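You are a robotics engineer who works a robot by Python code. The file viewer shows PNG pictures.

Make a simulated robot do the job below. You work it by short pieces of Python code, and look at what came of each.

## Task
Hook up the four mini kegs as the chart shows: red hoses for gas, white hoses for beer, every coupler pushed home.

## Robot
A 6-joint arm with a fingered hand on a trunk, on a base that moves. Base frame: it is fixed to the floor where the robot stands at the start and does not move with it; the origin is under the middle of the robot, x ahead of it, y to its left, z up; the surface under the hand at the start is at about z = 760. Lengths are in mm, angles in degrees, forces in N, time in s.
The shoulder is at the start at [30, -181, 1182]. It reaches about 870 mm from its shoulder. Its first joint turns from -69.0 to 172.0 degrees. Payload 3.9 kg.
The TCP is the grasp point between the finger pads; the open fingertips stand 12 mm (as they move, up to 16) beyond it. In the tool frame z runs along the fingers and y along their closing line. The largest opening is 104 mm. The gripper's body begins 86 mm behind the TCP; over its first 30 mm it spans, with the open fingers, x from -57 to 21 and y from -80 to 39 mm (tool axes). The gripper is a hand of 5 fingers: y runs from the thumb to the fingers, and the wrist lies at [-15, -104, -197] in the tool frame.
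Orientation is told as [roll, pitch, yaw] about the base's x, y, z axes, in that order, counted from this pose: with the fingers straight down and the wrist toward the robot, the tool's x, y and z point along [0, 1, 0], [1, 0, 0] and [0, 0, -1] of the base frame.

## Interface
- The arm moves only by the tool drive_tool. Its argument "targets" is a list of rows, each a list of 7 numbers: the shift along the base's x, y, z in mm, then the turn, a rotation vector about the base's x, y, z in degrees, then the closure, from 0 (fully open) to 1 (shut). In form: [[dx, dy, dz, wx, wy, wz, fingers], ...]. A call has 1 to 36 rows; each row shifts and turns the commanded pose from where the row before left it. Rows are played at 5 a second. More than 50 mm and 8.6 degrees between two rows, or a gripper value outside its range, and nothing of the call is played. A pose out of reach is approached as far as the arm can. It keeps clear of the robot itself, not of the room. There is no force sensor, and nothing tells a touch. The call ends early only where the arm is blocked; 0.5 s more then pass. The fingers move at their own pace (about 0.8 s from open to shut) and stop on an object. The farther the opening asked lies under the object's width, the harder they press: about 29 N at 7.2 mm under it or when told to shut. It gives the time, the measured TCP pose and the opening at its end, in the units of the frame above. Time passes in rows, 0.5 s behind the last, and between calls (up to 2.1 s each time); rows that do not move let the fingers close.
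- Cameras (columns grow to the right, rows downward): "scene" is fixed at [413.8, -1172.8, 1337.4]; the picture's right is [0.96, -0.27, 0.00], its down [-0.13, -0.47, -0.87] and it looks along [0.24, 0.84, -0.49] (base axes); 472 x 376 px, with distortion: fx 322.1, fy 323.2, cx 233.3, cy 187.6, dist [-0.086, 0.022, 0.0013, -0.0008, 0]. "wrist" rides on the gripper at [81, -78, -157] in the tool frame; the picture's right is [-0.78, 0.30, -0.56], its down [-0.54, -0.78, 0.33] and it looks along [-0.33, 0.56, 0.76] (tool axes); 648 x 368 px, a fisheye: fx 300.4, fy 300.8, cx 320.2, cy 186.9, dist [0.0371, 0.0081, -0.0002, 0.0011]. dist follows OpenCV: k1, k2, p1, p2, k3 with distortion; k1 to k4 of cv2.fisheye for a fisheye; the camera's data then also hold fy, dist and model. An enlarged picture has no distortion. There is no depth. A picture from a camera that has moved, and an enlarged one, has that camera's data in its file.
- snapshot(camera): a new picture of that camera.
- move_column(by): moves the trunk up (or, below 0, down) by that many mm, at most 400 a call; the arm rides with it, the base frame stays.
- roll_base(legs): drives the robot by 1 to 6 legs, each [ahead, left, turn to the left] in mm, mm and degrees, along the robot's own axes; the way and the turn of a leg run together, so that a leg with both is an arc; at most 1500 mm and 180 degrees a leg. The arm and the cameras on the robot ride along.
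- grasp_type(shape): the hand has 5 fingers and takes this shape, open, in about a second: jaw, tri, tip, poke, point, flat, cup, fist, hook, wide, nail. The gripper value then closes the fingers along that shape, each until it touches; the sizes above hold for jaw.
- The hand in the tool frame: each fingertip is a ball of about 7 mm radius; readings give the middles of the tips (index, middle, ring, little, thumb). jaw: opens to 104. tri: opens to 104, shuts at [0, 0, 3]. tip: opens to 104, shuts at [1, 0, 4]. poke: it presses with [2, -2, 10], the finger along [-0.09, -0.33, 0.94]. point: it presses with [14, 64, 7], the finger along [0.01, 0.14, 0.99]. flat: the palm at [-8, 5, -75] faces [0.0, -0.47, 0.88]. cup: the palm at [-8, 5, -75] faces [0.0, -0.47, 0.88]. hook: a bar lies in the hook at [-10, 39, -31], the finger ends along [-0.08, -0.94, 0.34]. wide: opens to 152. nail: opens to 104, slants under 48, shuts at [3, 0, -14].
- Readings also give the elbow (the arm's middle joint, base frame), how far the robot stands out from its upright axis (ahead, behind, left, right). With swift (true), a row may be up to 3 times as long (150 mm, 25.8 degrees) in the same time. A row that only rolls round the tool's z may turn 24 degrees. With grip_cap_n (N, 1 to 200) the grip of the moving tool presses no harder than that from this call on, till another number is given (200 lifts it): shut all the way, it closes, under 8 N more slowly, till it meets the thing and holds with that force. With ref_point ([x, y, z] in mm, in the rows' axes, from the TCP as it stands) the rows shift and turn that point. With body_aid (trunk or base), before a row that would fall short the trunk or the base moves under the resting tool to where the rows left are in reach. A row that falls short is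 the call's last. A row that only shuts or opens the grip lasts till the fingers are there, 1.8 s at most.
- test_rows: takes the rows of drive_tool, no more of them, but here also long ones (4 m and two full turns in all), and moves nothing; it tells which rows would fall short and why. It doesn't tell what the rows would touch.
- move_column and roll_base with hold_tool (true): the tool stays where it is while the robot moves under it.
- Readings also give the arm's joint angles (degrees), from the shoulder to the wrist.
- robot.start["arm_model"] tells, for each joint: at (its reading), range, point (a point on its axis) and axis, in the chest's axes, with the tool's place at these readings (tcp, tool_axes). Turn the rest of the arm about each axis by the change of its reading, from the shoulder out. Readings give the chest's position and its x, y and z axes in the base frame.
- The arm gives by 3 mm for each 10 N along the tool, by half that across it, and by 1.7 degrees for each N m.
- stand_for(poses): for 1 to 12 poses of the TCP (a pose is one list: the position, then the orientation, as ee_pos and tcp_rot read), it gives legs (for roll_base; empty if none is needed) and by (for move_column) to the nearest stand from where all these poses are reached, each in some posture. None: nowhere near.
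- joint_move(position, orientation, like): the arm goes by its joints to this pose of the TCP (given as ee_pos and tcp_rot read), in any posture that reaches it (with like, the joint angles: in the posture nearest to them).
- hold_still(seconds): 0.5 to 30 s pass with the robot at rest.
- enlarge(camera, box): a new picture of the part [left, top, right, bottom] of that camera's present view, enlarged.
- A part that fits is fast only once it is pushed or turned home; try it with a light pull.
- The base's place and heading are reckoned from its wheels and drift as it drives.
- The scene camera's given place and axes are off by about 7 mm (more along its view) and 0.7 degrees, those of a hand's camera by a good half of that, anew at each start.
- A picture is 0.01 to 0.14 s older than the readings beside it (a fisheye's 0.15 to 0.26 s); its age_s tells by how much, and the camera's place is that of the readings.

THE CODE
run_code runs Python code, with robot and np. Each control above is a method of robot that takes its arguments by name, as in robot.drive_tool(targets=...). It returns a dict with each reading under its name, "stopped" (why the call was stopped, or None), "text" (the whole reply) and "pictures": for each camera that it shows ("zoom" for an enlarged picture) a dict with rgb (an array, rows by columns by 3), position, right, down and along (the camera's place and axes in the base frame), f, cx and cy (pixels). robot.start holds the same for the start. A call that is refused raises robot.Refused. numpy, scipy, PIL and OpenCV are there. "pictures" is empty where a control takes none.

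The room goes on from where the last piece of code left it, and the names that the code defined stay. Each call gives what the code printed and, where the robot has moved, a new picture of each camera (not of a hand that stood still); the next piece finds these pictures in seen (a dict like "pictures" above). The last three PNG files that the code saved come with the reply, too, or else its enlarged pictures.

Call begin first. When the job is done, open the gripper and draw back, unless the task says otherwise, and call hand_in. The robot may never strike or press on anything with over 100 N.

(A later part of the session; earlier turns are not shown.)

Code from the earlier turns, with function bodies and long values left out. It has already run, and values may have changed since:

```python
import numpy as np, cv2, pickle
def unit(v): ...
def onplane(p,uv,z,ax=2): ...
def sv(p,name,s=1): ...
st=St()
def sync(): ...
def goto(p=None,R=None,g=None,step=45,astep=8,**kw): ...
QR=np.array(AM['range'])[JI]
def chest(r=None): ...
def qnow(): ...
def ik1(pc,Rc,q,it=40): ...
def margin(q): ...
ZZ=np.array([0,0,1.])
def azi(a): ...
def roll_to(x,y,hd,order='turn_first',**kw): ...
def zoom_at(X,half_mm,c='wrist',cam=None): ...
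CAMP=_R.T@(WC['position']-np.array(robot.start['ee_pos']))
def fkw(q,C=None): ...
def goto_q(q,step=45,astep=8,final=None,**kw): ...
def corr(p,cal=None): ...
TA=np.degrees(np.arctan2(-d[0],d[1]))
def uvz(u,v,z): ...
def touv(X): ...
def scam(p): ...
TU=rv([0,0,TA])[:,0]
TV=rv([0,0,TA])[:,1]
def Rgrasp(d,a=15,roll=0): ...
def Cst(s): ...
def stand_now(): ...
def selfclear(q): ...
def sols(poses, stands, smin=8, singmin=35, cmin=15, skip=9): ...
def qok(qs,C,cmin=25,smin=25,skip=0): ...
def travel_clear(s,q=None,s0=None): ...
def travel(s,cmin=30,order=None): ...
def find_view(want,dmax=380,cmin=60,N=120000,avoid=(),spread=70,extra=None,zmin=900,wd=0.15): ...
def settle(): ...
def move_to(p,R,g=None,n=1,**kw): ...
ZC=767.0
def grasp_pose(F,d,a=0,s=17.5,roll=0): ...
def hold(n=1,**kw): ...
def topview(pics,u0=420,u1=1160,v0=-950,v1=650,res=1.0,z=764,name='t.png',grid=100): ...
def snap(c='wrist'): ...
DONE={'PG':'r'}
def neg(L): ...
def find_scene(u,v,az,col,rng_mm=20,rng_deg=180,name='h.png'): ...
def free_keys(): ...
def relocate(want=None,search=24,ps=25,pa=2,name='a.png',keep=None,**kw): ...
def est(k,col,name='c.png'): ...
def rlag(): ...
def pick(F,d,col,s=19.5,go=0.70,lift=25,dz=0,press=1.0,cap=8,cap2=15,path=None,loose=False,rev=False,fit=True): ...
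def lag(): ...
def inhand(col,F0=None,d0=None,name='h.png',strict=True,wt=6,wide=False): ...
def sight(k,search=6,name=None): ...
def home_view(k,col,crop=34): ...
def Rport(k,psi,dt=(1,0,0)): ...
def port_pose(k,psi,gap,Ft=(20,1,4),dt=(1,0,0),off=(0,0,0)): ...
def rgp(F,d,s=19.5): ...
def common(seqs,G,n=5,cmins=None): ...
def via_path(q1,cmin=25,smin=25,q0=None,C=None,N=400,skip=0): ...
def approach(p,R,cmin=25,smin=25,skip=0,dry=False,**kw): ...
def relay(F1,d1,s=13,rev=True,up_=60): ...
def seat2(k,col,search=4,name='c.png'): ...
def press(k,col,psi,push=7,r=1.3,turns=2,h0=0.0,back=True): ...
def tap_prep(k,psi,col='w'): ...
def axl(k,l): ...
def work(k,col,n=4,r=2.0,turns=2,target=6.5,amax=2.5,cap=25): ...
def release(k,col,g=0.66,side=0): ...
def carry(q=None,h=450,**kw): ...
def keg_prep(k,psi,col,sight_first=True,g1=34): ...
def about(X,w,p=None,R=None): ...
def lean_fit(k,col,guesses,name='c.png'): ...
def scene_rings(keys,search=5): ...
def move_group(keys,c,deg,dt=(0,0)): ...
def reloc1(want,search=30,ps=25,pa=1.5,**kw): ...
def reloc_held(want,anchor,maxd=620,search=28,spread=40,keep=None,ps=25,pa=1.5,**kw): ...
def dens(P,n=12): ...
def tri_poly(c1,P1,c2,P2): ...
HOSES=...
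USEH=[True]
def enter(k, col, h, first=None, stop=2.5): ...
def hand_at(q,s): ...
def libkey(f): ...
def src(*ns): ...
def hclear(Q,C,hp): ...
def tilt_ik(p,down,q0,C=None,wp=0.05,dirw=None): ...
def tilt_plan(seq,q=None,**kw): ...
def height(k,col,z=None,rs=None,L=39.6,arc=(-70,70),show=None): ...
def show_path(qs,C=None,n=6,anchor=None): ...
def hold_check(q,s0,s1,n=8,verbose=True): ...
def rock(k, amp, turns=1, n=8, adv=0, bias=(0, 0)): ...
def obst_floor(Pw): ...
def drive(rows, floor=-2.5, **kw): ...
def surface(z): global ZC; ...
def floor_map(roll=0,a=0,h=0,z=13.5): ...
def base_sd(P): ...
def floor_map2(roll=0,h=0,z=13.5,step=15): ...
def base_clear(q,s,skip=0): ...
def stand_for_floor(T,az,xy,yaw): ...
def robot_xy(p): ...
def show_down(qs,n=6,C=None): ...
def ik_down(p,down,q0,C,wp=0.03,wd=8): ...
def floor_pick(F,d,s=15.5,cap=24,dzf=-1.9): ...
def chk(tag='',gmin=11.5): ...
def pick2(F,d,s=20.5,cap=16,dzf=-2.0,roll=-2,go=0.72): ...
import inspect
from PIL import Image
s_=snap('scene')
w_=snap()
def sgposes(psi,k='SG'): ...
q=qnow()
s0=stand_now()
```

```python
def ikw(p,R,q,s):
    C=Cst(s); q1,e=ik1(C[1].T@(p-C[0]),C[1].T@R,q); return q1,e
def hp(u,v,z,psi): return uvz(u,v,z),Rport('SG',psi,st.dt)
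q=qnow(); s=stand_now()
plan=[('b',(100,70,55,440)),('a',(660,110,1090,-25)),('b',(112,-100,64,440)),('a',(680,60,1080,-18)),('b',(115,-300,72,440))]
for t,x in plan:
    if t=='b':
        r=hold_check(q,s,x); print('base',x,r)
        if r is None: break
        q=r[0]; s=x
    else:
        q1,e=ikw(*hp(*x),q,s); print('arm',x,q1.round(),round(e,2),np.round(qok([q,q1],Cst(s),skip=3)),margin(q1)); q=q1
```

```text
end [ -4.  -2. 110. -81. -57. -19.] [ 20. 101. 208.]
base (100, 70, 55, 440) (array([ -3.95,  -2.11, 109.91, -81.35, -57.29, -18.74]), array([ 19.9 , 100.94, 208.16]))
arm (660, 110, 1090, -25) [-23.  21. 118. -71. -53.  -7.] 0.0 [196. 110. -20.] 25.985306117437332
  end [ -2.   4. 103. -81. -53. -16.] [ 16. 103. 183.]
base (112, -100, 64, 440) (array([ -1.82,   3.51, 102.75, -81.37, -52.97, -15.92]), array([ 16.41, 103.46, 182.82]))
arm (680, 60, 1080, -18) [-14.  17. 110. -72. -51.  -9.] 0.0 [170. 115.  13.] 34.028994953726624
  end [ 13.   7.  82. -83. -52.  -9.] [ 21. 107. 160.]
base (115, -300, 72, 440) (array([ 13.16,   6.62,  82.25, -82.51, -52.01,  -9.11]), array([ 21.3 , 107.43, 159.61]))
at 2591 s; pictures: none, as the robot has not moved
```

```python
print(selfclear(qnow()))
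q=qnow(); s=stand_now()
plan=[('b',(100,30,57,440)),('a',(680,120,1090,-27)),('b',(112,-130,66,440)),('a',(690,70,1080,-18)),('b',(115,-300,72,440))]
for t,x in plan:
    if t=='b':
        r=hold_check(q,s,x,verbose=False); print('base',x,r)
        if r is None: break
        q=r[0]; s=x
    else:
        q1,e=ikw(*hp(*x),q,s); print('arm',x,q1.round(),round(e,2),np.round(qok([q,q1],Cst(s),skip=3)),margin(q1)); q=q1
    print('   self',selfclear(q))
```

```text
Traceback (most recent call last):
  File "code378", line 1, in <module>
    print(selfclear(qnow()))
          ~~~~~~~~~^^^^^^^^
IndexError: too many indices for array: array is 1-dimensional, but 2 were indexed
at 2591 s; pictures: none, as the robot has not moved
```

```python
print(selfclear(qnow()[None]))
q=qnow(); s=stand_now()
plan=[('b',(100,30,57,440)),('a',(680,120,1090,-27)),('b',(112,-130,66,440)),('a',(690,70,1080,-18)),('b',(115,-300,72,440))]
for t,x in plan:
    if t=='b':
        r=hold_check(q,s,x,verbose=False); print('base',x,r)
        if r is None: break
        q=r[0]; s=x
    else:
        q1,e=ikw(*hp(*x),q,s); print('arm',x,q1.round(),round(e,2),np.round(qok([q,q1],Cst(s),skip=3)),margin(q1)); q=q1
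    print('   self',selfclear(q[None]))
```

```text
[87.9]
base (100, 30, 57, 440) (array([  0.58,  -4.02, 104.93, -84.26, -58.79, -17.85]), array([ 16.74, 100.94, 208.16]))
   self [-30.92]
arm (680, 120, 1090, -27) [-12.  15. 111. -72. -53. -12.] 0.01 [180. 119. -31.] 32.936165934513966
   self [78.45]
base (112, -130, 66, 440) (array([  5.62,   4.99,  94.11, -81.55, -56.39, -14.15]), array([ 18.15, 113.46, 166.51]))
   self [29.47]
arm (690, 70, 1080, -18) [ -8.  16. 105. -72. -51. -10.] 0.0 [162. 117.  29.] 38.917960889045034
   self [84.07]
base (115, -300, 72, 440) (array([ 15.35,   7.36,  79.12, -82.54, -51.5 ,  -7.97]), array([ 24.06, 107.93, 150.59]))
   self [72.51]
at 2591 s; pictures: none, as the robot has not moved
```

```python
def tryplan(plan):
    q=qnow(); s=stand_now()
    for t,x in plan:
        if t=='b':
            r=hold_check(q,s,x,verbose=False); print('base',x,r[0].round(),r[1].round(),end=' ')
            q=r[0]; s=x
        else:
            q1,e=ikw(*hp(*x),q,s); print('arm',x,q1.round(),round(e,2),np.round(qok([q,q1],Cst(s),skip=3)),round(margin(q1)),end=' '); q=q1
        print('   self',selfclear(q[None]))
plan=[('b',(98,110,59,440)),('a',(690,140,1090,-28)),('b',(110,-60,65,440)),('a',(700,100,1080,-18)),('b',(115,-240,72,440)),('a',(700,60,1080,-12)),('b',(115,-300,72,440))]
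tryplan(plan)
```

```text
base (98, 110, 59, 440) [-13.  10. 117. -74. -66. -15.] [ 20. 101. 208.]    self [44.31]
arm (690, 140, 1090, -28) [-26.  34. 116. -64. -64.   1.] 0.01 [169. 106.  44.] 28    self [127.04]
base (110, -60, 65, 440) [ -0.  10. 100. -77. -58. -14.] [ 26. 106. 162.]    self [51.96]
arm (700, 100, 1080, -18) [-14.  23. 108. -69. -53.  -6.] 0.0 [159. 119.  52.] 36    self [120.17]
base (115, -240, 72, 440) [ 11.  11.  84. -79. -52.  -9.] [ 26. 107. 143.]    self [74.79]
arm (700, 60, 1080, -12) [  1.  17.  96. -72. -49. -10.] 0.0 [153. 112.  75.] 40    self [92.62]
base (115, -300, 72, 440) [ 11.  11.  84. -77. -46.  -9.] [ 34. 106. 144.]    self [78.61]
at 2591 s; pictures: none, as the robot has not moved
```

```python
def runplan(plan):
    for t,x in plan:
        if t=='b':
            b=uvz(x[0],x[1],0); r=roll_to(b[0],b[1],TA+x[2],'move_first',hold_tool=True); print('stand',np.round(stand_now()),r.get('stopped'),touv(st.p).round(),qnow().round(),st.r['finger_gap'])
            assert not r.get('stopped')
        else:
            sync(); move_to(*hp(*x),step=15,astep=4); print('arm',touv(st.p).round(),qnow().round(),st.r['finger_gap'])
runplan(plan[:4])
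def both():
    s_=snap('scene'); w_=snap()
    Image.fromarray(s_['rgb']).resize((1180,940),Image.LANCZOS).save('s.png')
    Image.fromarray(w_['rgb']).resize((1296,736),Image.LANCZOS).save('w.png')
```

```text
stand [ 98. 108.  59. 440.] None [ 646.  163. 1099.] [-12.  10. 117. -73. -66. -16.] 15.2
arm [ 691.  139. 1090.] [-24.  31. 116. -66. -63.  -1.] 16.1
stand [109. -62.  65. 440.] None [ 694.  137. 1089.] [  0.   9.  99. -78. -58. -14.] 14.1
arm [ 702.  101. 1082.] [-12.  21. 108. -71. -52.  -7.] 14.8
at 2603 s; pictures: scene, wrist
```

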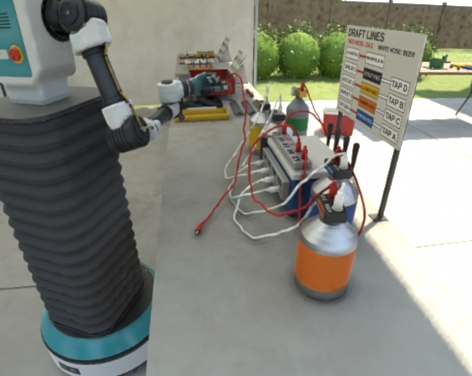

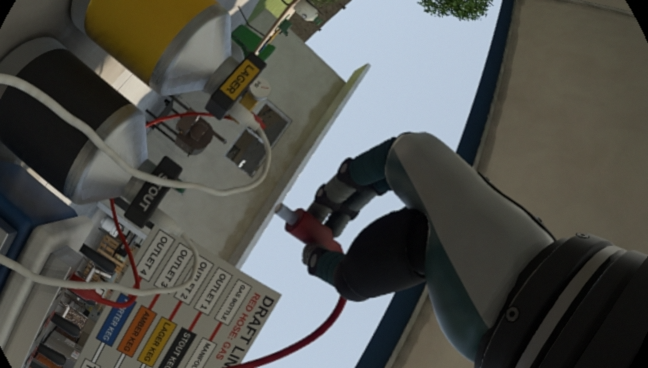

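```python
runplan(plan[4:]); inhand('r',strict=False)
```

```text
stand [ 116. -244.   71.  440.] None [ 703.   99. 1080.] [ 12.  10.  83. -80. -52.  -8.] 14.8
arm [ 700.   61. 1080.] [  2.  15.  95. -74. -48.  -9.] 14.8
stand [ 114. -300.   72.  440.] None [ 700.   61. 1080.] [ 10.  11.  84. -78. -46.  -8.] 14.8
inhand F [22.48  5.29  3.12] tip [35.88  6.31  1.78] tilt -5.7 yaw 4.3 (94, 86, 0.042) gap 14.8
at 2614 s; pictures: scene, wrist, h.png
```

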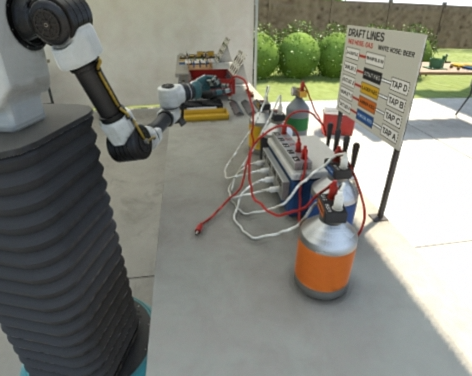

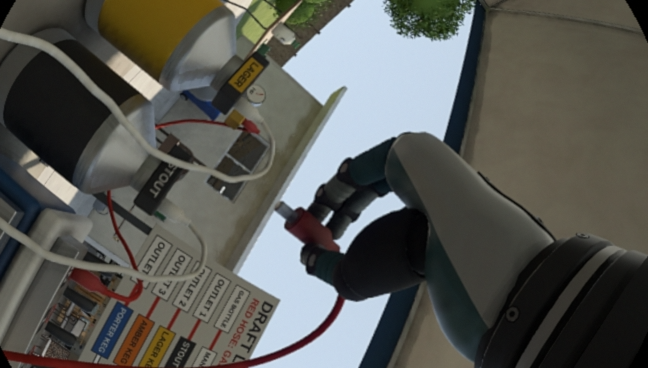

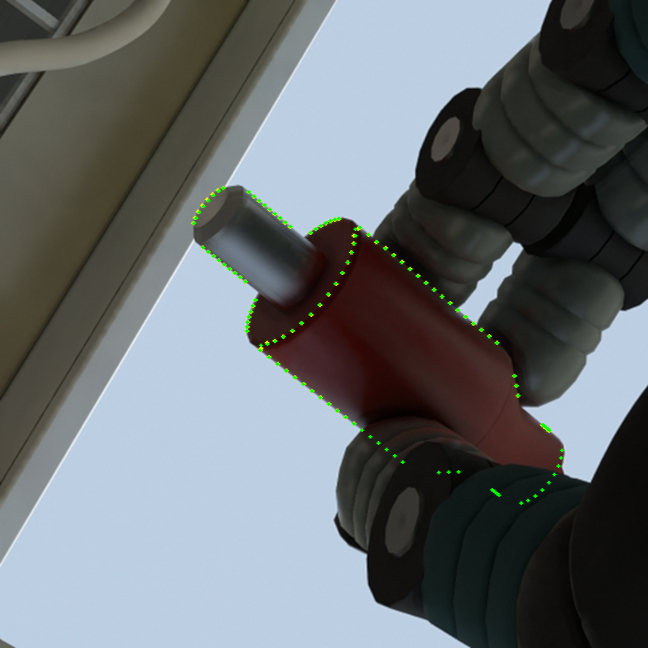

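```python
f=reloc_held.__code__; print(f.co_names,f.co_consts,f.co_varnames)
for want in (['SG','LG'],['M1','M2'],['SG','M1'],['LG']):
    q=find_view(want,dmax=420,spread=40,zmin=1050)
    if q is None: print(want,None); continue
    P,R=fkw(q); print(want,q.round(),touv(P).round(),'pin',(R[:,0]@np.array([TU,TV,ZZ]).T).round(2),'fing',(R[:,2]@np.array([TU,TV,ZZ]).T).round(2),'cam',touv(P+R@CAMP).round())
```

```text
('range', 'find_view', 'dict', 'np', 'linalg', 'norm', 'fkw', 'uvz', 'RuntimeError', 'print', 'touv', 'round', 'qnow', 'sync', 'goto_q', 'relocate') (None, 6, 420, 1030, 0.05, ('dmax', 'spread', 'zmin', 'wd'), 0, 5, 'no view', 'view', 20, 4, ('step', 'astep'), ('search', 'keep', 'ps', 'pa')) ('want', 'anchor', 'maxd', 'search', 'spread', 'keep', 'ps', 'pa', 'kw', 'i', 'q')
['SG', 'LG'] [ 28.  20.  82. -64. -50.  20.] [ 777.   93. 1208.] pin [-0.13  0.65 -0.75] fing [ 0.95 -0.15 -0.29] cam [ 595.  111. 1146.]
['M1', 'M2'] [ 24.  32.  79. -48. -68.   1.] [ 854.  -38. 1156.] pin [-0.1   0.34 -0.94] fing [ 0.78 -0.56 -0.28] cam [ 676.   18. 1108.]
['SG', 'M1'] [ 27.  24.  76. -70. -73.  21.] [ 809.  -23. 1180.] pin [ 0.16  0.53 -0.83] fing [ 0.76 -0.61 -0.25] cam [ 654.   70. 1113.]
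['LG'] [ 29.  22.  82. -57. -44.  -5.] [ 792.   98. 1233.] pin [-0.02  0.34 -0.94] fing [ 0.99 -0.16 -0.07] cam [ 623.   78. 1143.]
at 2614 s; pictures: none, as the robot has not moved
```

```python
A_=uvz(545,-370,767); cands=[]
for want in (['SG','LG'],['M1','M2'],['SG','M1'],['LG'],['SG'],['M1']):
  for rep in range(3):
    q=find_view(want,dmax=450,spread=45,zmin=1040,wd=0.03)
    if q is None: print(want,None); continue
    P,R=fkw(q); cands.append(q); print(len(cands)-1,want,q.round(),touv(P).round(),round(np.linalg.norm(P-A_)),'pin',(R[:,0]@np.array([TU,TV,ZZ]).T).round(2),'fing',(R[:,2]@np.array([TU,TV,ZZ]).T).round(2),'cam',touv(P+R@CAMP).round())
```

```text
0 ['SG', 'LG'] [ 28.  13.  90. -67. -55.  12.] [ 726.   92. 1237.] 683 pin [-0.09  0.65 -0.75] fing [ 0.95 -0.18 -0.27] cam [ 546.  114. 1171.]
1 ['SG', 'LG'] [ 28.  14.  90. -63. -59.  20.] [ 732.   85. 1220.] 669 pin [-0.16  0.76 -0.62] fing [ 0.9  -0.14 -0.41] cam [ 546.  120. 1182.]
2 ['SG', 'LG'] [ 30.  13.  85. -69. -52.  15.] [ 732.  109. 1232.] 693 pin [-0.1   0.65 -0.75] fing [ 0.95 -0.16 -0.27] cam [ 551.  129. 1167.]
3 ['M1', 'M2'] [ 30.  15.  86. -58. -69. -17.] [ 757.   41. 1199.] 633 pin [-0.11  0.23 -0.97] fing [ 0.86 -0.47 -0.21] cam [ 574.   68. 1142.]
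4 ['M1', 'M2'] [ 26.  23.  88. -55. -74.   4.] [ 790.   -9. 1189.] 607 pin [-0.06  0.5  -0.86] fing [ 0.79 -0.51 -0.35] cam [ 614.   57. 1145.]
5 ['M1', 'M2'] [ 23.  24.  88. -57. -71.  -8.] [ 789.  -16. 1184.] 599 pin [-0.04  0.26 -0.96] fing [ 0.82 -0.55 -0.18] cam [ 613.   29. 1119.]
6 ['SG', 'M1'] [ 24.  13. 100. -64. -67.  -1.] [ 713.   26. 1232.] 633 pin [-0.05  0.56 -0.83] fing [ 0.9  -0.34 -0.28] cam [ 534.   66. 1171.]
7 ['SG', 'M1'] [ 22.  25.  89. -56. -68.  10.] [ 791.   -2. 1180.] 605 pin [-0.06  0.55 -0.83] fing [ 0.84 -0.42 -0.34] cam [ 612.   52. 1131.]
8 ['SG', 'M1'] [ 29.  21.  85. -54. -70.   5.] [ 790.   22. 1180.] 620 pin [-0.12  0.53 -0.84] fing [ 0.81 -0.44 -0.39] cam [ 609.   77. 1145.]
9 ['LG'] [ 28.  16.  89. -61. -60.   9.] [ 751.   70. 1223.] 666 pin [-0.11  0.62 -0.77] fing [ 0.91 -0.24 -0.33] cam [ 568.  100. 1169.]
10 ['LG'] [ 29.  18.  85. -59. -46.   3.] [ 761.  113. 1228.] 702 pin [-0.11  0.49 -0.86] fing [ 0.97 -0.11 -0.19] cam [ 584.  103. 1152.]
11 ['LG'] [ 28.   5.  92. -77. -53.  22.] [ 674.  112. 1249.] 693 pin [-0.12  0.78 -0.62] fing [ 0.95 -0.09 -0.29] cam [ 493.  140. 1188.]
12 ['SG'] [ 27.  23.  82. -64. -55. -15.] [ 799.   39. 1223.] 663 pin [ 0.11  0.09 -0.99] fing [ 0.91 -0.4   0.07] cam [ 634.   39. 1123.]
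13 ['SG'] [ 23.  21.  88. -67. -54.  26.] [ 764.   62. 1209.] 655 pin [-0.07  0.71 -0.71] fing [ 0.95 -0.17 -0.27] cam [ 585.   93. 1143.]
14 ['SG'] [ 30.  17.  86. -62. -54.   5.] [ 759.   87. 1228.] 683 pin [-0.08  0.53 -0.84] fing [ 0.94 -0.23 -0.23] cam [ 579.  103. 1158.]
15 ['M1'] [ 15.  30.  83. -57. -64. -36.] [ 822.  -49. 1152.] 573 pin [ 0.04 -0.44 -0.89] fing [ 0.84 -0.47  0.27] cam [ 651.  -71. 1065.]
16 ['M1'] [ 23.  22.  81. -64. -69. -40.] [ 793.  -21. 1179.] 594 pin [ 0.01 -0.43 -0.91] fing [ 0.79 -0.55  0.27] cam [ 622.  -27. 1089.]
17 ['M1'] [ 17.  25.  95. -58. -65.  11.] [ 768.   -2. 1186.] 601 pin [-0.05  0.55 -0.84] fing [ 0.9  -0.35 -0.28] cam [ 589.   37. 1125.]
at 2614 s; pictures: none, as the robot has not moved
```

```python
q_pre=qnow(); sync(); goto_q(cands[8],step=20,astep=4); relocate(search=28); print(np.round(stand_now()),st.r['finger_gap'])
```

```text
loc [['SG', 'M1']] shift [ 1.77 -9.06  0.  ] dyaw -0.9 maxres 1.0
[ 116. -304.   73.  440.] 16.2
at 2619 s; pictures: scene, wrist, a.png
```

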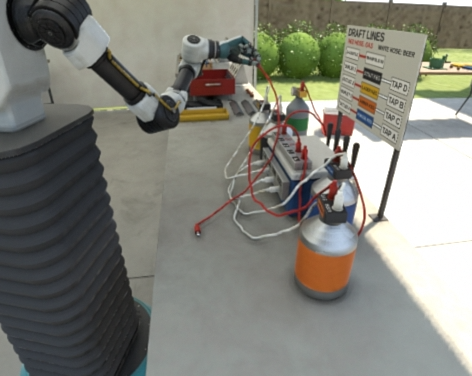

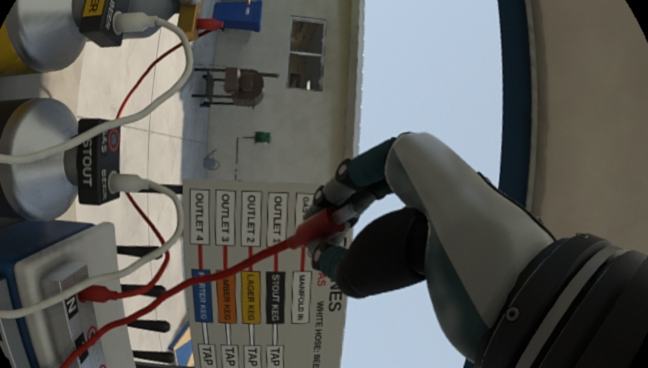

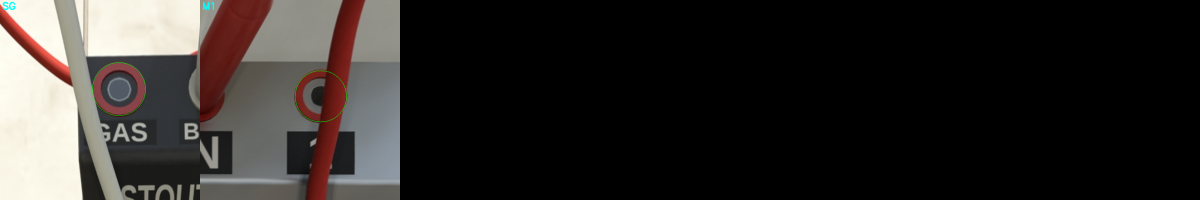

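```python
c=corr(snap()); z=zoom_at(st.p,60,cam=c); sv(z,'a.png')
zs=robot.enlarge(camera='scene',box=[180,20,360,250])['pictures']['zoom']; sv(zs,'b.png')
print(st.r['finger_gap'],st.R.T@np.array([TU,TV,ZZ]).T, touv(st.p))
```

```text
16.2 [[-0.13  0.52 -0.84]
 [ 0.56  0.74  0.37]
 [ 0.82 -0.42 -0.39]] [ 791.75   29.66 1177.16]
at 2620 s; pictures: a.png, b.png
```

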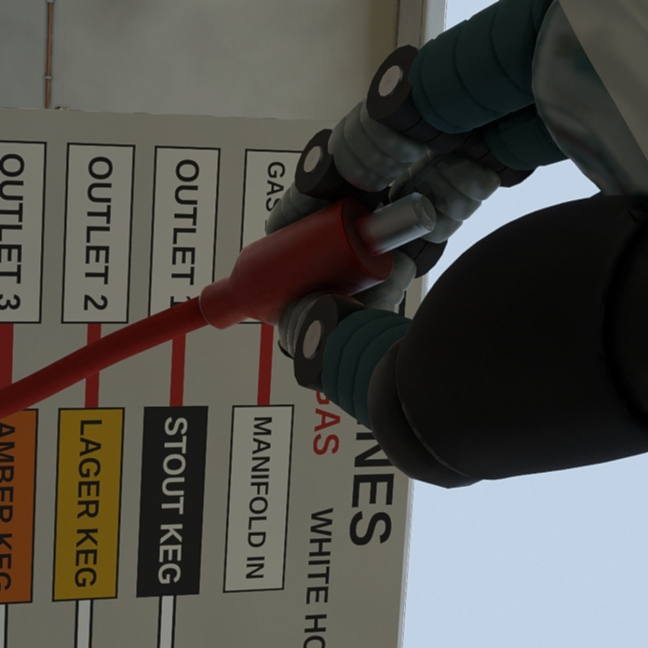

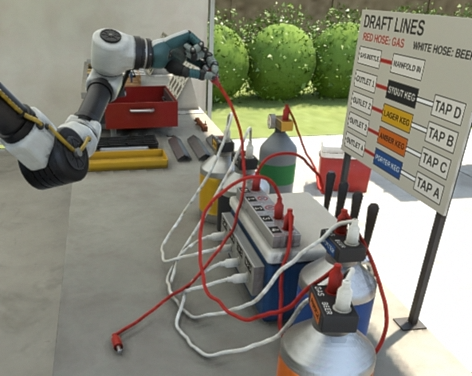

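```python
for n in ['grasp_pose','Rgrasp','neg','qok','free_ik']:
    try: src(n)
    except Exception as e: print(n,e)
Ft0=np.array([22.3,4.5,3.]); dt0=unit([1,0.05,-0.08])
USEH[0]=False
def sgp(psi,k='SG'):
    return [port_pose(k,psi,g,Ft0,dt0,off=o[0]*TU+o[1]*TV) for g,o in [(-2,(0,0)),(34,(0,0)),(34,(-60,0)),(40,(-60,-80)),(120,(-60,-80))]]
res={}
for psi in (-10,-16):
    S=sols(sgp(psi),[(115,v,hd,h) for v in range(-300,51,50) for hd in (45,50,55,60,66,72) for h in (200,240,280,320,360,400,440)])
    for s in S:
        if s[2][0][4]<0: res.setdefault((psi,)+s[1][:3],[]).append((round(s[0]),s[1][3]))
USEH[0]=True
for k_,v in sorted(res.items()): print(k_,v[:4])
```

```text
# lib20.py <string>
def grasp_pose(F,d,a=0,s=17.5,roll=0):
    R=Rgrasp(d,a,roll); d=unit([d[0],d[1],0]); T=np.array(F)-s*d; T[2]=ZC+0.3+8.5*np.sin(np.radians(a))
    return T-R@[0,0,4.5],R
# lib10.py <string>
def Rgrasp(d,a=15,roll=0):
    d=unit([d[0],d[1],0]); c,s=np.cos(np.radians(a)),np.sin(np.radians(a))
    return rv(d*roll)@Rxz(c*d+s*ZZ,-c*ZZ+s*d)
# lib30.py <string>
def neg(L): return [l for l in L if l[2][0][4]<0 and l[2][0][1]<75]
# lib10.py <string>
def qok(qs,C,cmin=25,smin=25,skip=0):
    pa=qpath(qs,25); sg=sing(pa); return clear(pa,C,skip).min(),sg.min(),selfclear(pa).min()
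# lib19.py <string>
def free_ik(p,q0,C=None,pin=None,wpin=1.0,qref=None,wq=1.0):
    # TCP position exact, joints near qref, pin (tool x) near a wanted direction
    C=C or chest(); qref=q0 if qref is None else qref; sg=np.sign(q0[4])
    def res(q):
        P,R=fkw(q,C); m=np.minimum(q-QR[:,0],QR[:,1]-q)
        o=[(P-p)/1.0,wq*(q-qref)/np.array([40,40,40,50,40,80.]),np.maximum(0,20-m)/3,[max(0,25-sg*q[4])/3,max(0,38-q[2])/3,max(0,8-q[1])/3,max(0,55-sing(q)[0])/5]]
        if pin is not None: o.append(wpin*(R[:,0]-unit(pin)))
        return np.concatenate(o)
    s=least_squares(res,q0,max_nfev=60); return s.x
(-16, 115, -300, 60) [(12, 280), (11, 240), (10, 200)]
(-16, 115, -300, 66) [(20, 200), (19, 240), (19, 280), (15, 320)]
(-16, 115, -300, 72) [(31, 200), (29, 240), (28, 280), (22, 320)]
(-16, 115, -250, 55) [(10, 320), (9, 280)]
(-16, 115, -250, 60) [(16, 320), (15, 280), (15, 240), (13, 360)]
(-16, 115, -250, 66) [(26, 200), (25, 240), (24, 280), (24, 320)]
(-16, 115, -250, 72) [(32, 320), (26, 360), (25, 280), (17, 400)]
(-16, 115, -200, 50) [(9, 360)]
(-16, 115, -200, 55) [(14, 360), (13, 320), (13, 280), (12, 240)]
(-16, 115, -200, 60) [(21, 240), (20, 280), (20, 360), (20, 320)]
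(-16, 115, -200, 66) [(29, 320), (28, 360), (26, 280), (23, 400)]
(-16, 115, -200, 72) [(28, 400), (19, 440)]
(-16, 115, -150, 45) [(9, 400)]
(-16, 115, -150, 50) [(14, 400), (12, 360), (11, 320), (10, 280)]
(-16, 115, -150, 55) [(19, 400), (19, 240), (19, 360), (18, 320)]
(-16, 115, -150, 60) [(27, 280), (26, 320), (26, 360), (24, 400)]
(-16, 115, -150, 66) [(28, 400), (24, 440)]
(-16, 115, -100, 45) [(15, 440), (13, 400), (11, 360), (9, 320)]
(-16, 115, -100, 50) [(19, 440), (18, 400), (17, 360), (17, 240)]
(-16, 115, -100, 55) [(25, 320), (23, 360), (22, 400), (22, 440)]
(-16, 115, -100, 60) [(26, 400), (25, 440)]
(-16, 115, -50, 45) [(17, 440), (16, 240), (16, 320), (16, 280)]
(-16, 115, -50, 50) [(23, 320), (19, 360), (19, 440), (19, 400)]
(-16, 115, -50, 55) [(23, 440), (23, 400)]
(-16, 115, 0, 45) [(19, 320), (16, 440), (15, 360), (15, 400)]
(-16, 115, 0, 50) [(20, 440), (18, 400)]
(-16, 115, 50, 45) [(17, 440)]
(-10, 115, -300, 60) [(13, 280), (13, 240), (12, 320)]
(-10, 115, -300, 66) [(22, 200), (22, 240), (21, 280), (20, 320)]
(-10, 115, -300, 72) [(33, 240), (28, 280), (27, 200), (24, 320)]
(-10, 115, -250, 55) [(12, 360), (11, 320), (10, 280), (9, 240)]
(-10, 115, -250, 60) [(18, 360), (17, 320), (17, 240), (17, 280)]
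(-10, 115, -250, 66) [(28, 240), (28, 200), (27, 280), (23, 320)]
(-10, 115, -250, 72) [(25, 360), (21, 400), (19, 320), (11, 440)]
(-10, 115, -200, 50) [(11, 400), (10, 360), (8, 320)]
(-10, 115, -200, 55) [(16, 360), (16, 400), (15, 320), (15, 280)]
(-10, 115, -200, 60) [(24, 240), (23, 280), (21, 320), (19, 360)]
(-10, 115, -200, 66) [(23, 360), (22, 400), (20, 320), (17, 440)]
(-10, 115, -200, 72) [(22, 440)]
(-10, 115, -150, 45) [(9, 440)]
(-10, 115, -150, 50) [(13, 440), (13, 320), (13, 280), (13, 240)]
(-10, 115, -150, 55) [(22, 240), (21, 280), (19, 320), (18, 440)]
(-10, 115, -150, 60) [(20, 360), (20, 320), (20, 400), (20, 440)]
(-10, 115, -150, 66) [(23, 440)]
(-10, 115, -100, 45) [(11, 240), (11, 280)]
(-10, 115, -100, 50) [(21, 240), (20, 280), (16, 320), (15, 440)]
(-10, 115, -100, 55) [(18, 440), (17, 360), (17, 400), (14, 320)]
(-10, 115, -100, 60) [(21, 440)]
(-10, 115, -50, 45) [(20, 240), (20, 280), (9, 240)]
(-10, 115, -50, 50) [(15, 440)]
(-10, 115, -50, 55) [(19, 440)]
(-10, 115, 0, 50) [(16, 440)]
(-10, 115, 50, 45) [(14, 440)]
at 2620 s; pictures: none, as the robot has not moved
```

```python
USEH[0]=False
for stn in [(115,-304,73),(115,-250,66),(115,-200,62),(115,-150,58),(115,-100,54)]:
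    print(stn)
    for v in (0,100,200,280,350):
        row=[]
        for az in (60,75,90,105):
            F=uvz(600,v,ZC); d=azi(az); g,Rg=grasp_pose(F,d,s=20.5)
            S=neg(sols([(g+[0,0,85],Rg),(g,Rg)],[(*stn,h) for h in (120,200,280,360,440)],cmin=-50))
            row.append((round(S[0][0]),S[0][1][3]) if S else None)
        print('   v',v,row)
USEH[0]=True
```

```text
(115, -304, 73)
   v 0 [(9, 440), (10, 440), (14, 360), (18, 360)]
   v 100 [None, None, (9, 280), (12, 280)]
   v 200 [None, None, None, None]
   v 280 [None, None, None, None]
   v 350 [None, None, None, None]
(115, -250, 66)
   v 0 [None, None, (10, 360), (14, 360)]
   v 100 [None, None, None, None]
   v 200 [None, None, None, None]
   v 280 [None, None, None, None]
   v 350 [None, None, None, None]
(115, -200, 62)
   v 0 [None, None, (10, 360), (15, 360)]
   v 100 [None, None, None, None]
   v 200 [None, None, None, None]
   v 280 [None, None, None, None]
   v 350 [None, None, None, None]
(115, -150, 58)
   v 0 [None, None, (11, 360), (16, 360)]
   v 100 [None, None, None, None]
   v 200 [None, None, None, None]
   v 280 [None, None, None, None]
   v 350 [None, None, None, None]
(115, -100, 54)
   v 0 [None, None, (13, 360), (18, 360)]
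   v 100 [None, None, None, None]
   v 200 [None, None, None, None]
   v 280 [None, None, None, None]
   v 350 [None, None, None, None]
at 2620 s; pictures: none, as the robot has not moved
```

```python
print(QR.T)
for n in ['score','margin','sing']:
    try: src(n)
    except Exception as e: print(n,e)
USEH[0]=False
for stn in [(115,-304,73),(115,-300,66),(115,-200,62),(115,-100,54),(91,199,55)]:
    print(stn)
    for (u,v) in ((560,50),(560,150),(640,150),(560,250),(640,250),(585,335)):
        for az in (90,110):
            F=uvz(u,v,ZC); d=azi(az); g,Rg=grasp_pose(F,d,s=20.5)
            S=sols([(g+[0,0,85],Rg),(g,Rg)],[(*stn,h) for h in (40,120,200,280,360,440)],cmin=-50,smin=2,singmin=20)
            Sn=neg(S)
            print('   ',u,v,az,[(round(s[0]),s[1][3],s[2][-1].round().astype(int).tolist()) for s in Sn[:1]],'|',[(round(s[0]),s[1][3],s[2][-1].round().astype(int).tolist()) for s in S[:1]])
USEH[0]=True
```

```text
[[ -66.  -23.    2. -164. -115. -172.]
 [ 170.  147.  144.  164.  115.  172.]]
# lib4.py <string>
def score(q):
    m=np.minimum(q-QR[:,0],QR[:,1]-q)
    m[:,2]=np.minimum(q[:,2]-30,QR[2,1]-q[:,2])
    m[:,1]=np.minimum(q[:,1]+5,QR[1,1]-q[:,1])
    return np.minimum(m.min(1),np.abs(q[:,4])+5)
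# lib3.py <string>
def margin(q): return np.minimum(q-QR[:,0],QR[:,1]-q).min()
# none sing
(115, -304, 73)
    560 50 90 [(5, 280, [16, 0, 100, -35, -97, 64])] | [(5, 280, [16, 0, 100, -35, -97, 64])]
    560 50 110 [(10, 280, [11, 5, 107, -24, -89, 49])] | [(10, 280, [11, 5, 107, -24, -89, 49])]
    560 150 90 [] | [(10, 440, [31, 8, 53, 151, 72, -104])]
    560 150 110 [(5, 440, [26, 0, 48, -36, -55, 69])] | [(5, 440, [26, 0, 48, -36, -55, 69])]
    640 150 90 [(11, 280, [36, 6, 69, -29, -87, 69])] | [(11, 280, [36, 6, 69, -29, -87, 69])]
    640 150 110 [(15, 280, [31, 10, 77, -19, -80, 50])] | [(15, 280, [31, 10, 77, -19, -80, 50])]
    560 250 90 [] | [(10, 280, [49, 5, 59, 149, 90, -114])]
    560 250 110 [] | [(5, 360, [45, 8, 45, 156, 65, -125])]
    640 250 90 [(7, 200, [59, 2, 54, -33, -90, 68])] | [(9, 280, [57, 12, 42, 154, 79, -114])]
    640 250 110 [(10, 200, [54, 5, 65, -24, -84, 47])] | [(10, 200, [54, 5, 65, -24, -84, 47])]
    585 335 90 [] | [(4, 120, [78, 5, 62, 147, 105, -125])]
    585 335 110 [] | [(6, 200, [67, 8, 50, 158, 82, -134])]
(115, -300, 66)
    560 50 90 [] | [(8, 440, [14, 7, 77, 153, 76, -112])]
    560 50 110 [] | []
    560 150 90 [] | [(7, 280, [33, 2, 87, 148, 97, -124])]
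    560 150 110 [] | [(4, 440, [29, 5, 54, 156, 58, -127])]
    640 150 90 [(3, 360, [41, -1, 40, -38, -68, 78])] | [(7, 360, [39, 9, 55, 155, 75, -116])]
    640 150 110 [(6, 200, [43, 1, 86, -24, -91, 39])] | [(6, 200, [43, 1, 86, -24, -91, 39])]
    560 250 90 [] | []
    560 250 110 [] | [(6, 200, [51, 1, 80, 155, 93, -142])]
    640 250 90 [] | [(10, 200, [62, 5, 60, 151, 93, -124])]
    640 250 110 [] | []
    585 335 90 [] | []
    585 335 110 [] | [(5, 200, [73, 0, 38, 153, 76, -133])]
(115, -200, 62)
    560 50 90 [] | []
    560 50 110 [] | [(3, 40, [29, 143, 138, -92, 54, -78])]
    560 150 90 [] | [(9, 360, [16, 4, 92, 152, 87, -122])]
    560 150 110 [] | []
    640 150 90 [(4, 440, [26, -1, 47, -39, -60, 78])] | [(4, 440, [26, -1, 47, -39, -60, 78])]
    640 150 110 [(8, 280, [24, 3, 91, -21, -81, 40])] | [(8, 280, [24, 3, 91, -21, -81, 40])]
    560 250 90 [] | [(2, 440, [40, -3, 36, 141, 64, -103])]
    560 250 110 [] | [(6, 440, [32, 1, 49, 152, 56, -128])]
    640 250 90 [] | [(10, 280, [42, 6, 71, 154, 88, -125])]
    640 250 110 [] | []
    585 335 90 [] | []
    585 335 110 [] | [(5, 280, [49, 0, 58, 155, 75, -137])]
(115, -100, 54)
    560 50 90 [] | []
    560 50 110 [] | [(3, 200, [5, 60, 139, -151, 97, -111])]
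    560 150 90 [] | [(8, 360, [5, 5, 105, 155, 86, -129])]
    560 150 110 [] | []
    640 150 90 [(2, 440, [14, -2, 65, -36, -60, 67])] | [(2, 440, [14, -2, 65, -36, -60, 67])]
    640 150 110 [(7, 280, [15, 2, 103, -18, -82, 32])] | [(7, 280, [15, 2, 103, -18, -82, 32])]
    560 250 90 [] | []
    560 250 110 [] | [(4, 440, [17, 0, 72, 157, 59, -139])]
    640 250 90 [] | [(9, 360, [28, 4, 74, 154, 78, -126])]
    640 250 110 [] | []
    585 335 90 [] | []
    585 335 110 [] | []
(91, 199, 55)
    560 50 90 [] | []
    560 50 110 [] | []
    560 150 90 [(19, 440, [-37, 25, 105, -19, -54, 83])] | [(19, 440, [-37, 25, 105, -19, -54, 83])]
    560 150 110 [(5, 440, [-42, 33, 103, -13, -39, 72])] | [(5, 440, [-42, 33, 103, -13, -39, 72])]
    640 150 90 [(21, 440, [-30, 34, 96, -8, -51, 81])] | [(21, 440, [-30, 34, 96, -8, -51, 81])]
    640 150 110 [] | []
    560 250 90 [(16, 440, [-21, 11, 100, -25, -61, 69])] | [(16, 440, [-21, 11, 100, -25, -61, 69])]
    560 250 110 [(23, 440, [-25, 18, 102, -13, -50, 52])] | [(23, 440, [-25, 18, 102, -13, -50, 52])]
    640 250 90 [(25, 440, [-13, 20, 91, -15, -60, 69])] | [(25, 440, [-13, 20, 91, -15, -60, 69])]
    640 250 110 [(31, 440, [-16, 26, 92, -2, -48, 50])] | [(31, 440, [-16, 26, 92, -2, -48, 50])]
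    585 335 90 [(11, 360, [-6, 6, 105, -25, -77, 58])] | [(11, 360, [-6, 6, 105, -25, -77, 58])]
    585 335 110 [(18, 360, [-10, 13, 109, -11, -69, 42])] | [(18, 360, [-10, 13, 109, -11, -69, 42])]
at 2620 s; pictures: none, as the robot has not moved
```

```python
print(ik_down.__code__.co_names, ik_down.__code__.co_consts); 
q=qnow(); C=chest(); qs=[q]
for p,dn in [((690,60,1100),(.6,-.3,.7)),((620,100,980),(.4,-.3,.85))]:
    q1=ik_down(uvz(*p),unit(dn),q,C); P,R=fkw(q1,C); print(q1.round(),touv(P).round(),'down',(R.T@-ZZ).round(2),'fing',(R[:,2]@np.array([TU,TV,ZZ]).T).round(2),np.round(qok([q,q1],C,skip=3))); q=q1; qs.append(q)
s1=(75,-60,78,440); print(travel_clear(s1,q=q)); C1=Cst(s1); print(touv(fkw(q,C1)[0]))
for p,dn in [((585,335,800),(.2,-.2,.95))]:
    q1=ik_down(uvz(*p),unit(dn),q,C1); P,R=fkw(q1,C1); print(q1.round(),touv(P).round(),'down',(R.T@-ZZ).round(2),'fing',(R[:,2]@np.array([TU,TV,ZZ]).T).round(2),'y',(R[:,1]@np.array([TU,TV,ZZ]).T).round(2),np.round(qok([q,q1],C1,skip=9)))
```

```text
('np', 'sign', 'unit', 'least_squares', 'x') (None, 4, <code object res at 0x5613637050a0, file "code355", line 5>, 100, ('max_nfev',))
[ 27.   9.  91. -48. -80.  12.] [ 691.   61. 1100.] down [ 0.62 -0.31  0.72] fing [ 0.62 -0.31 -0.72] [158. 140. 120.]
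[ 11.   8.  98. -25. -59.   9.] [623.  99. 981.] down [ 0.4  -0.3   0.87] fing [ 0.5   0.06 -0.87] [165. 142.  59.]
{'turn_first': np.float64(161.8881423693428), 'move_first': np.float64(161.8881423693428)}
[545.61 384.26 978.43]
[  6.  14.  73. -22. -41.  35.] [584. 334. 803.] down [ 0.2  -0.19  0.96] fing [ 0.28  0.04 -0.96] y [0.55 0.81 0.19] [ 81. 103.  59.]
at 2620 s; pictures: none, as the robot has not moved
```

```python
sync(); goto_q(qs[1],step=18,astep=4); print(st.r['finger_gap']); goto_q(qs[2],step=18,astep=4); print(st.r['finger_gap'],touv(st.p))
```

```text
5.7
3.3 [627.93  96.   979.2 ]
at 2624 s; pictures: scene, wrist
```

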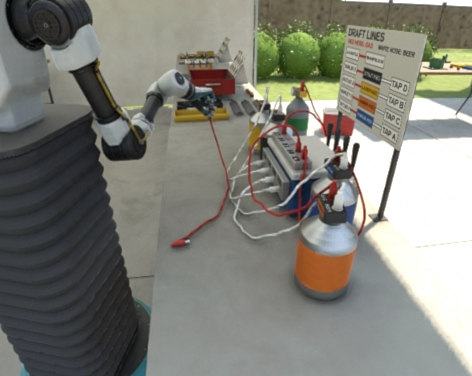

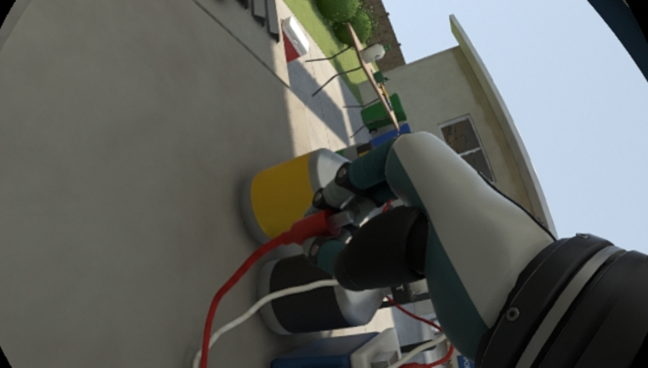

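```python
travel((95,-80,73),order='move_first'); print(touv(st.p),st.r['finger_gap'])
q=qnow(); C=chest()
q1=ik_down(uvz(590,330,805),unit((.2,-.2,.95)),q,C); P,R=fkw(q1,C); print(q1.round(),touv(P).round(),'fing',(R[:,2]@np.array([TU,TV,ZZ]).T).round(2),'y',(R[:,1]@np.array([TU,TV,ZZ]).T).round(2),np.round(qok([q,q1],C,skip=9)))
```

```text
stand [ 95. -82.  73. 440.] move_first 161
[606.01 315.71 977.1 ] 3.6
[ 12.   8.  71. -16. -37.  17.] [588. 328. 808.] fing [ 0.27  0.08 -0.96] y [0.44 0.88 0.2 ] [86. 99. 60.]
at 2627 s; pictures: scene, wrist
```

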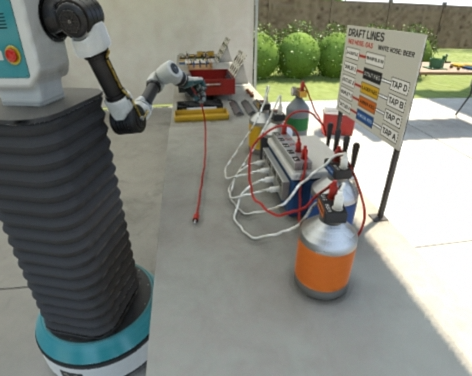

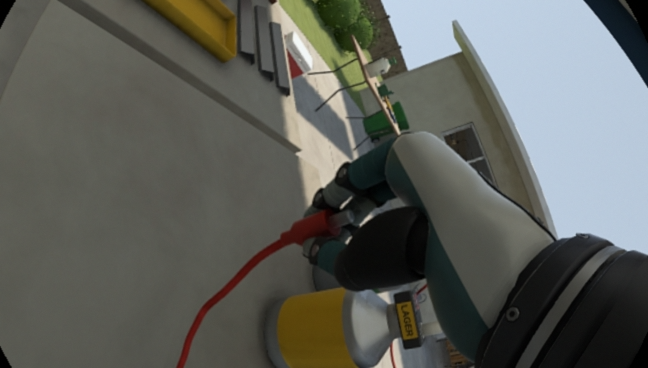

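```python
q=qnow(); s=stand_now()
for az,a in [(120,0),(120,-15),(135,0),(135,-15),(110,-10)]:
    for p in [(600,370,800),(620,350,800)]:
        R=Rgrasp(azi(az),a,0); q1,e=ikw(uvz(*p),R,q,s); print(az,a,p,q1.round(),round(e,1),np.round(qok([q,q1],chest(),skip=9)))
```

```text
120 0 (600, 370, 800) [ 31.   5.  46. -25. -50.  53.] 0.0 [73. 79. 60.]
120 0 (620, 350, 800) [ 28.   8.  49. -21. -51.  50.] 0.0 [73. 85. 60.]
120 -15 (600, 370, 800) [ 41.   2.  26. -42. -53.  58.] 0.0 [80. 46. 60.]
120 -15 (620, 350, 800) [ 37.   5.  33. -38. -54.  54.] 0.0 [80. 58. 60.]
135 0 (600, 370, 800) [ 28.   8.  51. -12. -47.  32.] 0.0 [73. 88. 60.]
135 0 (620, 350, 800) [ 26.  11.  54.  -8. -47.  30.] 0.0 [73. 93. 60.]
135 -15 (600, 370, 800) [ 33.   4.  40. -33. -48.  38.] 0.0 [80. 69. 60.]
135 -15 (620, 350, 800) [ 31.   6.  44. -29. -49.  35.] 0.0 [80. 76. 60.]
110 -10 (600, 370, 800) [ 42.   2.  24. -40. -55.  69.] 0.0 [78. 42. 60.]
110 -10 (620, 350, 800) [ 38.   5.  31. -37. -56.  64.] 0.0 [78. 55. 60.]
at 2627 s; pictures: none, as the robot has not moved
```

```python
R=Rgrasp(azi(125),-8,0); q1,e=ikw(uvz(610,365,812),R,qnow(),stand_now()); print(q1.round(),e)
sync(); goto_q(q1,step=15,astep=4); print(touv(st.p),st.r['finger_gap'])
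```

```text
[ 33.   5.  45. -28. -53.  46.] 0.01668261295496439
[611.35 367.12 813.4 ] 3.2
at 2631 s; pictures: scene, wrist
```

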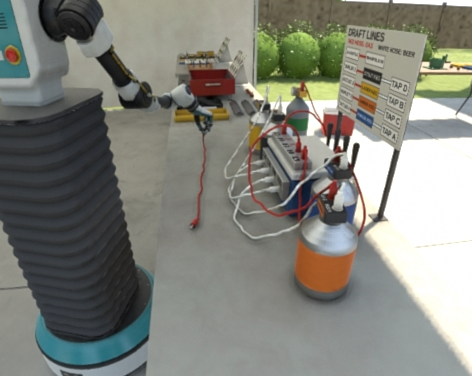

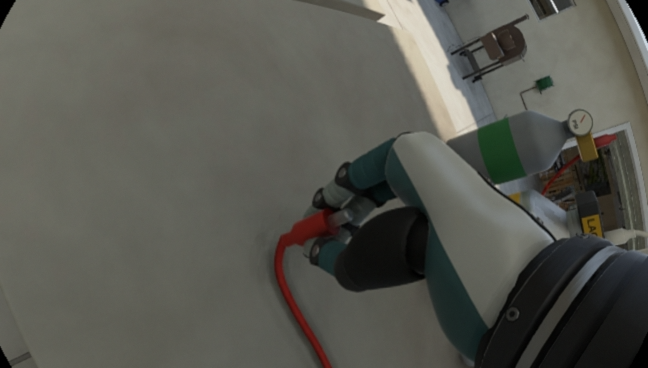

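```python
goto(st.cp+20*TV,step=8); goto(g=0.45); hold(2); goto(st.cp+[0,0,70]-25*TV,step=15); settle(); print(touv(st.p),qnow().round())
```

```text
[611.73 360.62 881.5 ] [ 30.   6.  63. -23. -67.  37.]
at 2636 s; pictures: scene, wrist
```

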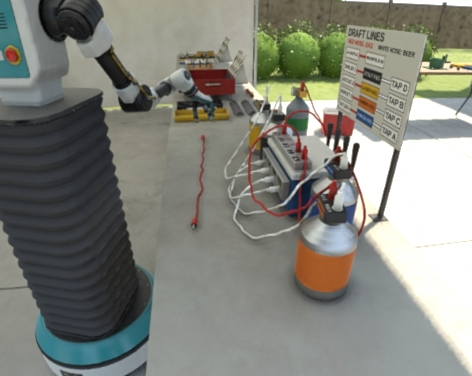

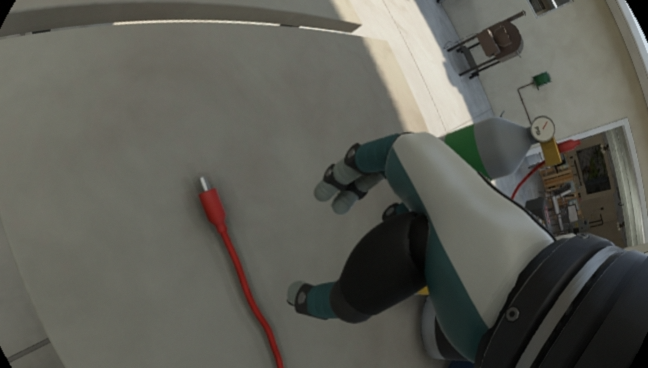

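```python
for n in ['find_scene','onplane','jmove','approach','via_path']:
    try: src(n)
    except Exception as e: print(n,e)
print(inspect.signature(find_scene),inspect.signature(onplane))
sv(topview([corr(snap('scene'))] if False else [corr(snap())],u0=450,u1=800,v0=0,v1=520,res=0.6,name='t.png'),'t.png') if False else None
z=robot.enlarge(camera='scene',box=[165,195,225,245])['pictures']['zoom']; sv(z,'a.png'); zfe=z
```

```text
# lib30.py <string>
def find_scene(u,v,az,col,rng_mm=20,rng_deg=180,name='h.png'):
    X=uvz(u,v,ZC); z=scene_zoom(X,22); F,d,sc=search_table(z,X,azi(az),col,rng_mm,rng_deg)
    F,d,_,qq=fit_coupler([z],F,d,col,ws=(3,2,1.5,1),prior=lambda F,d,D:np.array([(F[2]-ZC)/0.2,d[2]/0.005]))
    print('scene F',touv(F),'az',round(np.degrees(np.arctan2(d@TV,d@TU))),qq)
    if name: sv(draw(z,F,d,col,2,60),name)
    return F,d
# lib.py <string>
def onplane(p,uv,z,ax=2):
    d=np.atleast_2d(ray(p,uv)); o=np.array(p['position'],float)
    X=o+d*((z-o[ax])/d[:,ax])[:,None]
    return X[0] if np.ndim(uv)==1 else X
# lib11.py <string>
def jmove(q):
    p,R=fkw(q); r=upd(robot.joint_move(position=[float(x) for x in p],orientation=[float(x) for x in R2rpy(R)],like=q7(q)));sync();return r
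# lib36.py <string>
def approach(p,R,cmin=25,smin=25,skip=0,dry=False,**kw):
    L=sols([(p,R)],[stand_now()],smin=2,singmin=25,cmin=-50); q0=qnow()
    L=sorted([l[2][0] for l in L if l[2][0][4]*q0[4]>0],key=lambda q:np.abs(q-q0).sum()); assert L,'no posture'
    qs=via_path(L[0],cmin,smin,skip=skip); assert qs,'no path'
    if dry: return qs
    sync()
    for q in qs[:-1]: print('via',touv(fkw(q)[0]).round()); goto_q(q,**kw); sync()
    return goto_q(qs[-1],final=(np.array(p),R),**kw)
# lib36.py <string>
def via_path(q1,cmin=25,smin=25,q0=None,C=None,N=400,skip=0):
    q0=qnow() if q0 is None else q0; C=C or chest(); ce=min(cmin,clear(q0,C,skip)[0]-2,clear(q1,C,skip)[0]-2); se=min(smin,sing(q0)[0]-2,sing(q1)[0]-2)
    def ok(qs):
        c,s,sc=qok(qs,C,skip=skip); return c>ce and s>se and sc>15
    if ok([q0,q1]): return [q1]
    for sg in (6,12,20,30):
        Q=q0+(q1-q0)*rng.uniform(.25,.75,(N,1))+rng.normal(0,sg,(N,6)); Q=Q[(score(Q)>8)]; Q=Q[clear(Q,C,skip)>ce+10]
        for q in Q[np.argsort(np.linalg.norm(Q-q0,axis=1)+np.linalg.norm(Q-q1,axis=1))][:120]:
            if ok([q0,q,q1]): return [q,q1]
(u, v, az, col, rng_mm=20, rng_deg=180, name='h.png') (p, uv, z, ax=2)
at 2636 s; pictures: a.png
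```

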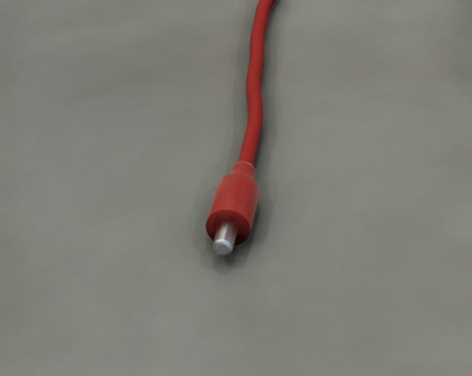

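```python
X=onplane(scam(zfe) if 'pic' in str(inspect.signature(scam)) or True else zfe,(228,228),ZC); print(touv(X))
u_,v_,_=touv(X); Fr,dr=find_scene(u_,v_,-92,'r',rng_mm=10,rng_deg=25)
g,Rg=grasp_pose(Fr,dr,s=20.5)
S=sols([(g+[0,0,85],Rg),(g,Rg)],[(u,v,hd,h) for u in (60,115) for v in range(-800,-299,50) for hd in (60,72,80,86,92,100) for h in (280,360,440)],cmin=-50,smin=2,singmin=25)
for s in S[:25]: print(round(s[0],1),s[1],s[2][0].round(),s[2][-1].round(),round(s[3]))
print('neg')
for s in neg(S)[:15]: print(round(s[0],1),s[1],s[2][0].round(),s[2][-1].round(),round(s[3]))
```

```text
[ 539.74 -322.11  767.  ]
scene F [ 539.67 -321.61  766.98] az -101 (102, 82, 0.071)
33.8 (115, -400, 72, 440) [-23.  60.  83. -80.  77.  63.] [-13.  45.  66. -94.  81.  53.] 42
32.2 (115, -650, 92, 440) [ -2.  53.  84.  91. -81. -87.] [   7.   41.   64.   79.  -82. -100.] 42
31.1 (115, -500, 80, 440) [-18.  60. 101.  96. -74. -89.] [ -9.  43.  85.  81. -81. -99.] 42
31.0 (115, -600, 86, 360) [ -4.  61.  76. -80.  83.  79.] [  1.  50.  64. -91.  84.  69.] 42
30.4 (115, -600, 86, 440) [ -3.  51.  90.  88. -83. -86.] [  5.  39.  72.  76. -85. -99.] 42
30.3 (60, -550, 86, 440) [-12.  62.  85. 101. -77. -96.] [   0.   46.   66.   85.  -83. -108.] 42
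30.0 (115, -550, 86, 440) [-18.  62.  97.  99. -70. -88.] [ -8.  45.  81.  84. -78. -98.] 42
29.3 (60, -500, 80, 440) [-11.  60.  89.  98. -80. -97.] [  -1.   44.   71.   82.  -86. -108.] 42
29.0 (115, -450, 72, 440) [ -9.  51.  78. -91.  86.  67.] [  -3.   41.   61. -102.   85.   55.] 42
28.9 (115, -500, 80, 440) [-14.  55.  76. -84.  79.  68.] [ -5.  43.  59. -95.  81.  57.] 42
28.9 (115, -550, 80, 360) [ -4.  60.  81. -82.  86.  79.] [ -0.  48.  69. -94.  86.  69.] 42
28.8 (115, -600, 92, 440) [-18.  64.  92. 103. -67. -88.] [ -6.  47.  76.  87. -76. -98.] 42
28.1 (115, -750, 100, 360) [  6.  63.  79.  99. -83. -81.] [ 13.  50.  64.  86. -85. -92.] 42
28.0 (115, -300, 60, 440) [-21.  58.  83. -86.  84.  56.] [ -12.   45.   68. -100.   87.   46.] 42
27.9 (60, -400, 72, 440) [ -20.   65.   95.  102.  -77. -102.] [  -8.   46.   79.   84.  -86. -111.] 42
27.6 (115, -550, 80, 440) [ -4.  49.  94.  86. -86. -87.] [   2.   36.   77.   74.  -87. -100.] 42
27.4 (115, -650, 92, 360) [ -4.  63.  71. -77.  81.  78.] [  2.  51.  57. -88.  82.  68.] 42
27.3 (60, -600, 92, 440) [-11.  63.  79. 104. -75. -97.] [   3.   48.   59.   88.  -82. -108.] 42
27.0 (115, -450, 80, 440) [-30.  64.  82. -71.  68.  63.] [-16.  48.  65. -88.  76.  55.] 42
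26.7 (115, -450, 72, 440) [-13.  53. 103.  89. -84. -90.] [  -6.   38.   87.   75.  -88. -102.] 42
26.4 (115, -700, 92, 360) [  9.  56.  86.  92. -89. -79.] [ 13.  45.  72.  81. -89. -90.] 42
26.0 (60, -600, 86, 360) [ -3.  68.  89. 105. -82. -88.] [  4.  52.  77.  89. -87. -96.] 42
25.7 (115, -300, 60, 440) [ -25.   64.  108.   95.  -78. -101.] [ -15.   43.   93.   77.  -89. -111.] 42
25.5 (115, -700, 100, 440) [ -5.  59.  77.  98. -75. -89.] [   8.   45.   56.   85.  -79. -102.] 42
25.3 (115, -500, 86, 440) [-31.  65.  79. -67.  65.  64.] [-16.  48.  62. -84.  74.  56.] 42
neg
32.2 (115, -650, 92, 440) [ -2.  53.  84.  91. -81. -87.] [   7.   41.   64.   79.  -82. -100.] 42
31.1 (115, -500, 80, 440) [-18.  60. 101.  96. -74. -89.] [ -9.  43.  85.  81. -81. -99.] 42
30.4 (115, -600, 86, 440) [ -3.  51.  90.  88. -83. -86.] [  5.  39.  72.  76. -85. -99.] 42
30.3 (60, -550, 86, 440) [-12.  62.  85. 101. -77. -96.] [   0.   46.   66.   85.  -83. -108.] 42
30.0 (115, -550, 86, 440) [-18.  62.  97.  99. -70. -88.] [ -8.  45.  81.  84. -78. -98.] 42
29.3 (60, -500, 80, 440) [-11.  60.  89.  98. -80. -97.] [  -1.   44.   71.   82.  -86. -108.] 42
28.8 (115, -600, 92, 440) [-18.  64.  92. 103. -67. -88.] [ -6.  47.  76.  87. -76. -98.] 42
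28.1 (115, -750, 100, 360) [  6.  63.  79.  99. -83. -81.] [ 13.  50.  64.  86. -85. -92.] 42
27.9 (60, -400, 72, 440) [ -20.   65.   95.  102.  -77. -102.] [  -8.   46.   79.   84.  -86. -111.] 42
27.6 (115, -550, 80, 440) [ -4.  49.  94.  86. -86. -87.] [   2.   36.   77.   74.  -87. -100.] 42
27.3 (60, -600, 92, 440) [-11.  63.  79. 104. -75. -97.] [   3.   48.   59.   88.  -82. -108.] 42
26.7 (115, -450, 72, 440) [-13.  53. 103.  89. -84. -90.] [  -6.   38.   87.   75.  -88. -102.] 42
26.4 (115, -700, 92, 360) [  9.  56.  86.  92. -89. -79.] [ 13.  45.  72.  81. -89. -90.] 42
26.0 (60, -600, 86, 360) [ -3.  68.  89. 105. -82. -88.] [  4.  52.  77.  89. -87. -96.] 42
25.7 (115, -300, 60, 440) [ -25.   64.  108.   95.  -78. -101.] [ -15.   43.   93.   77.  -89. -111.] 42
at 2636 s; pictures: h.png
```

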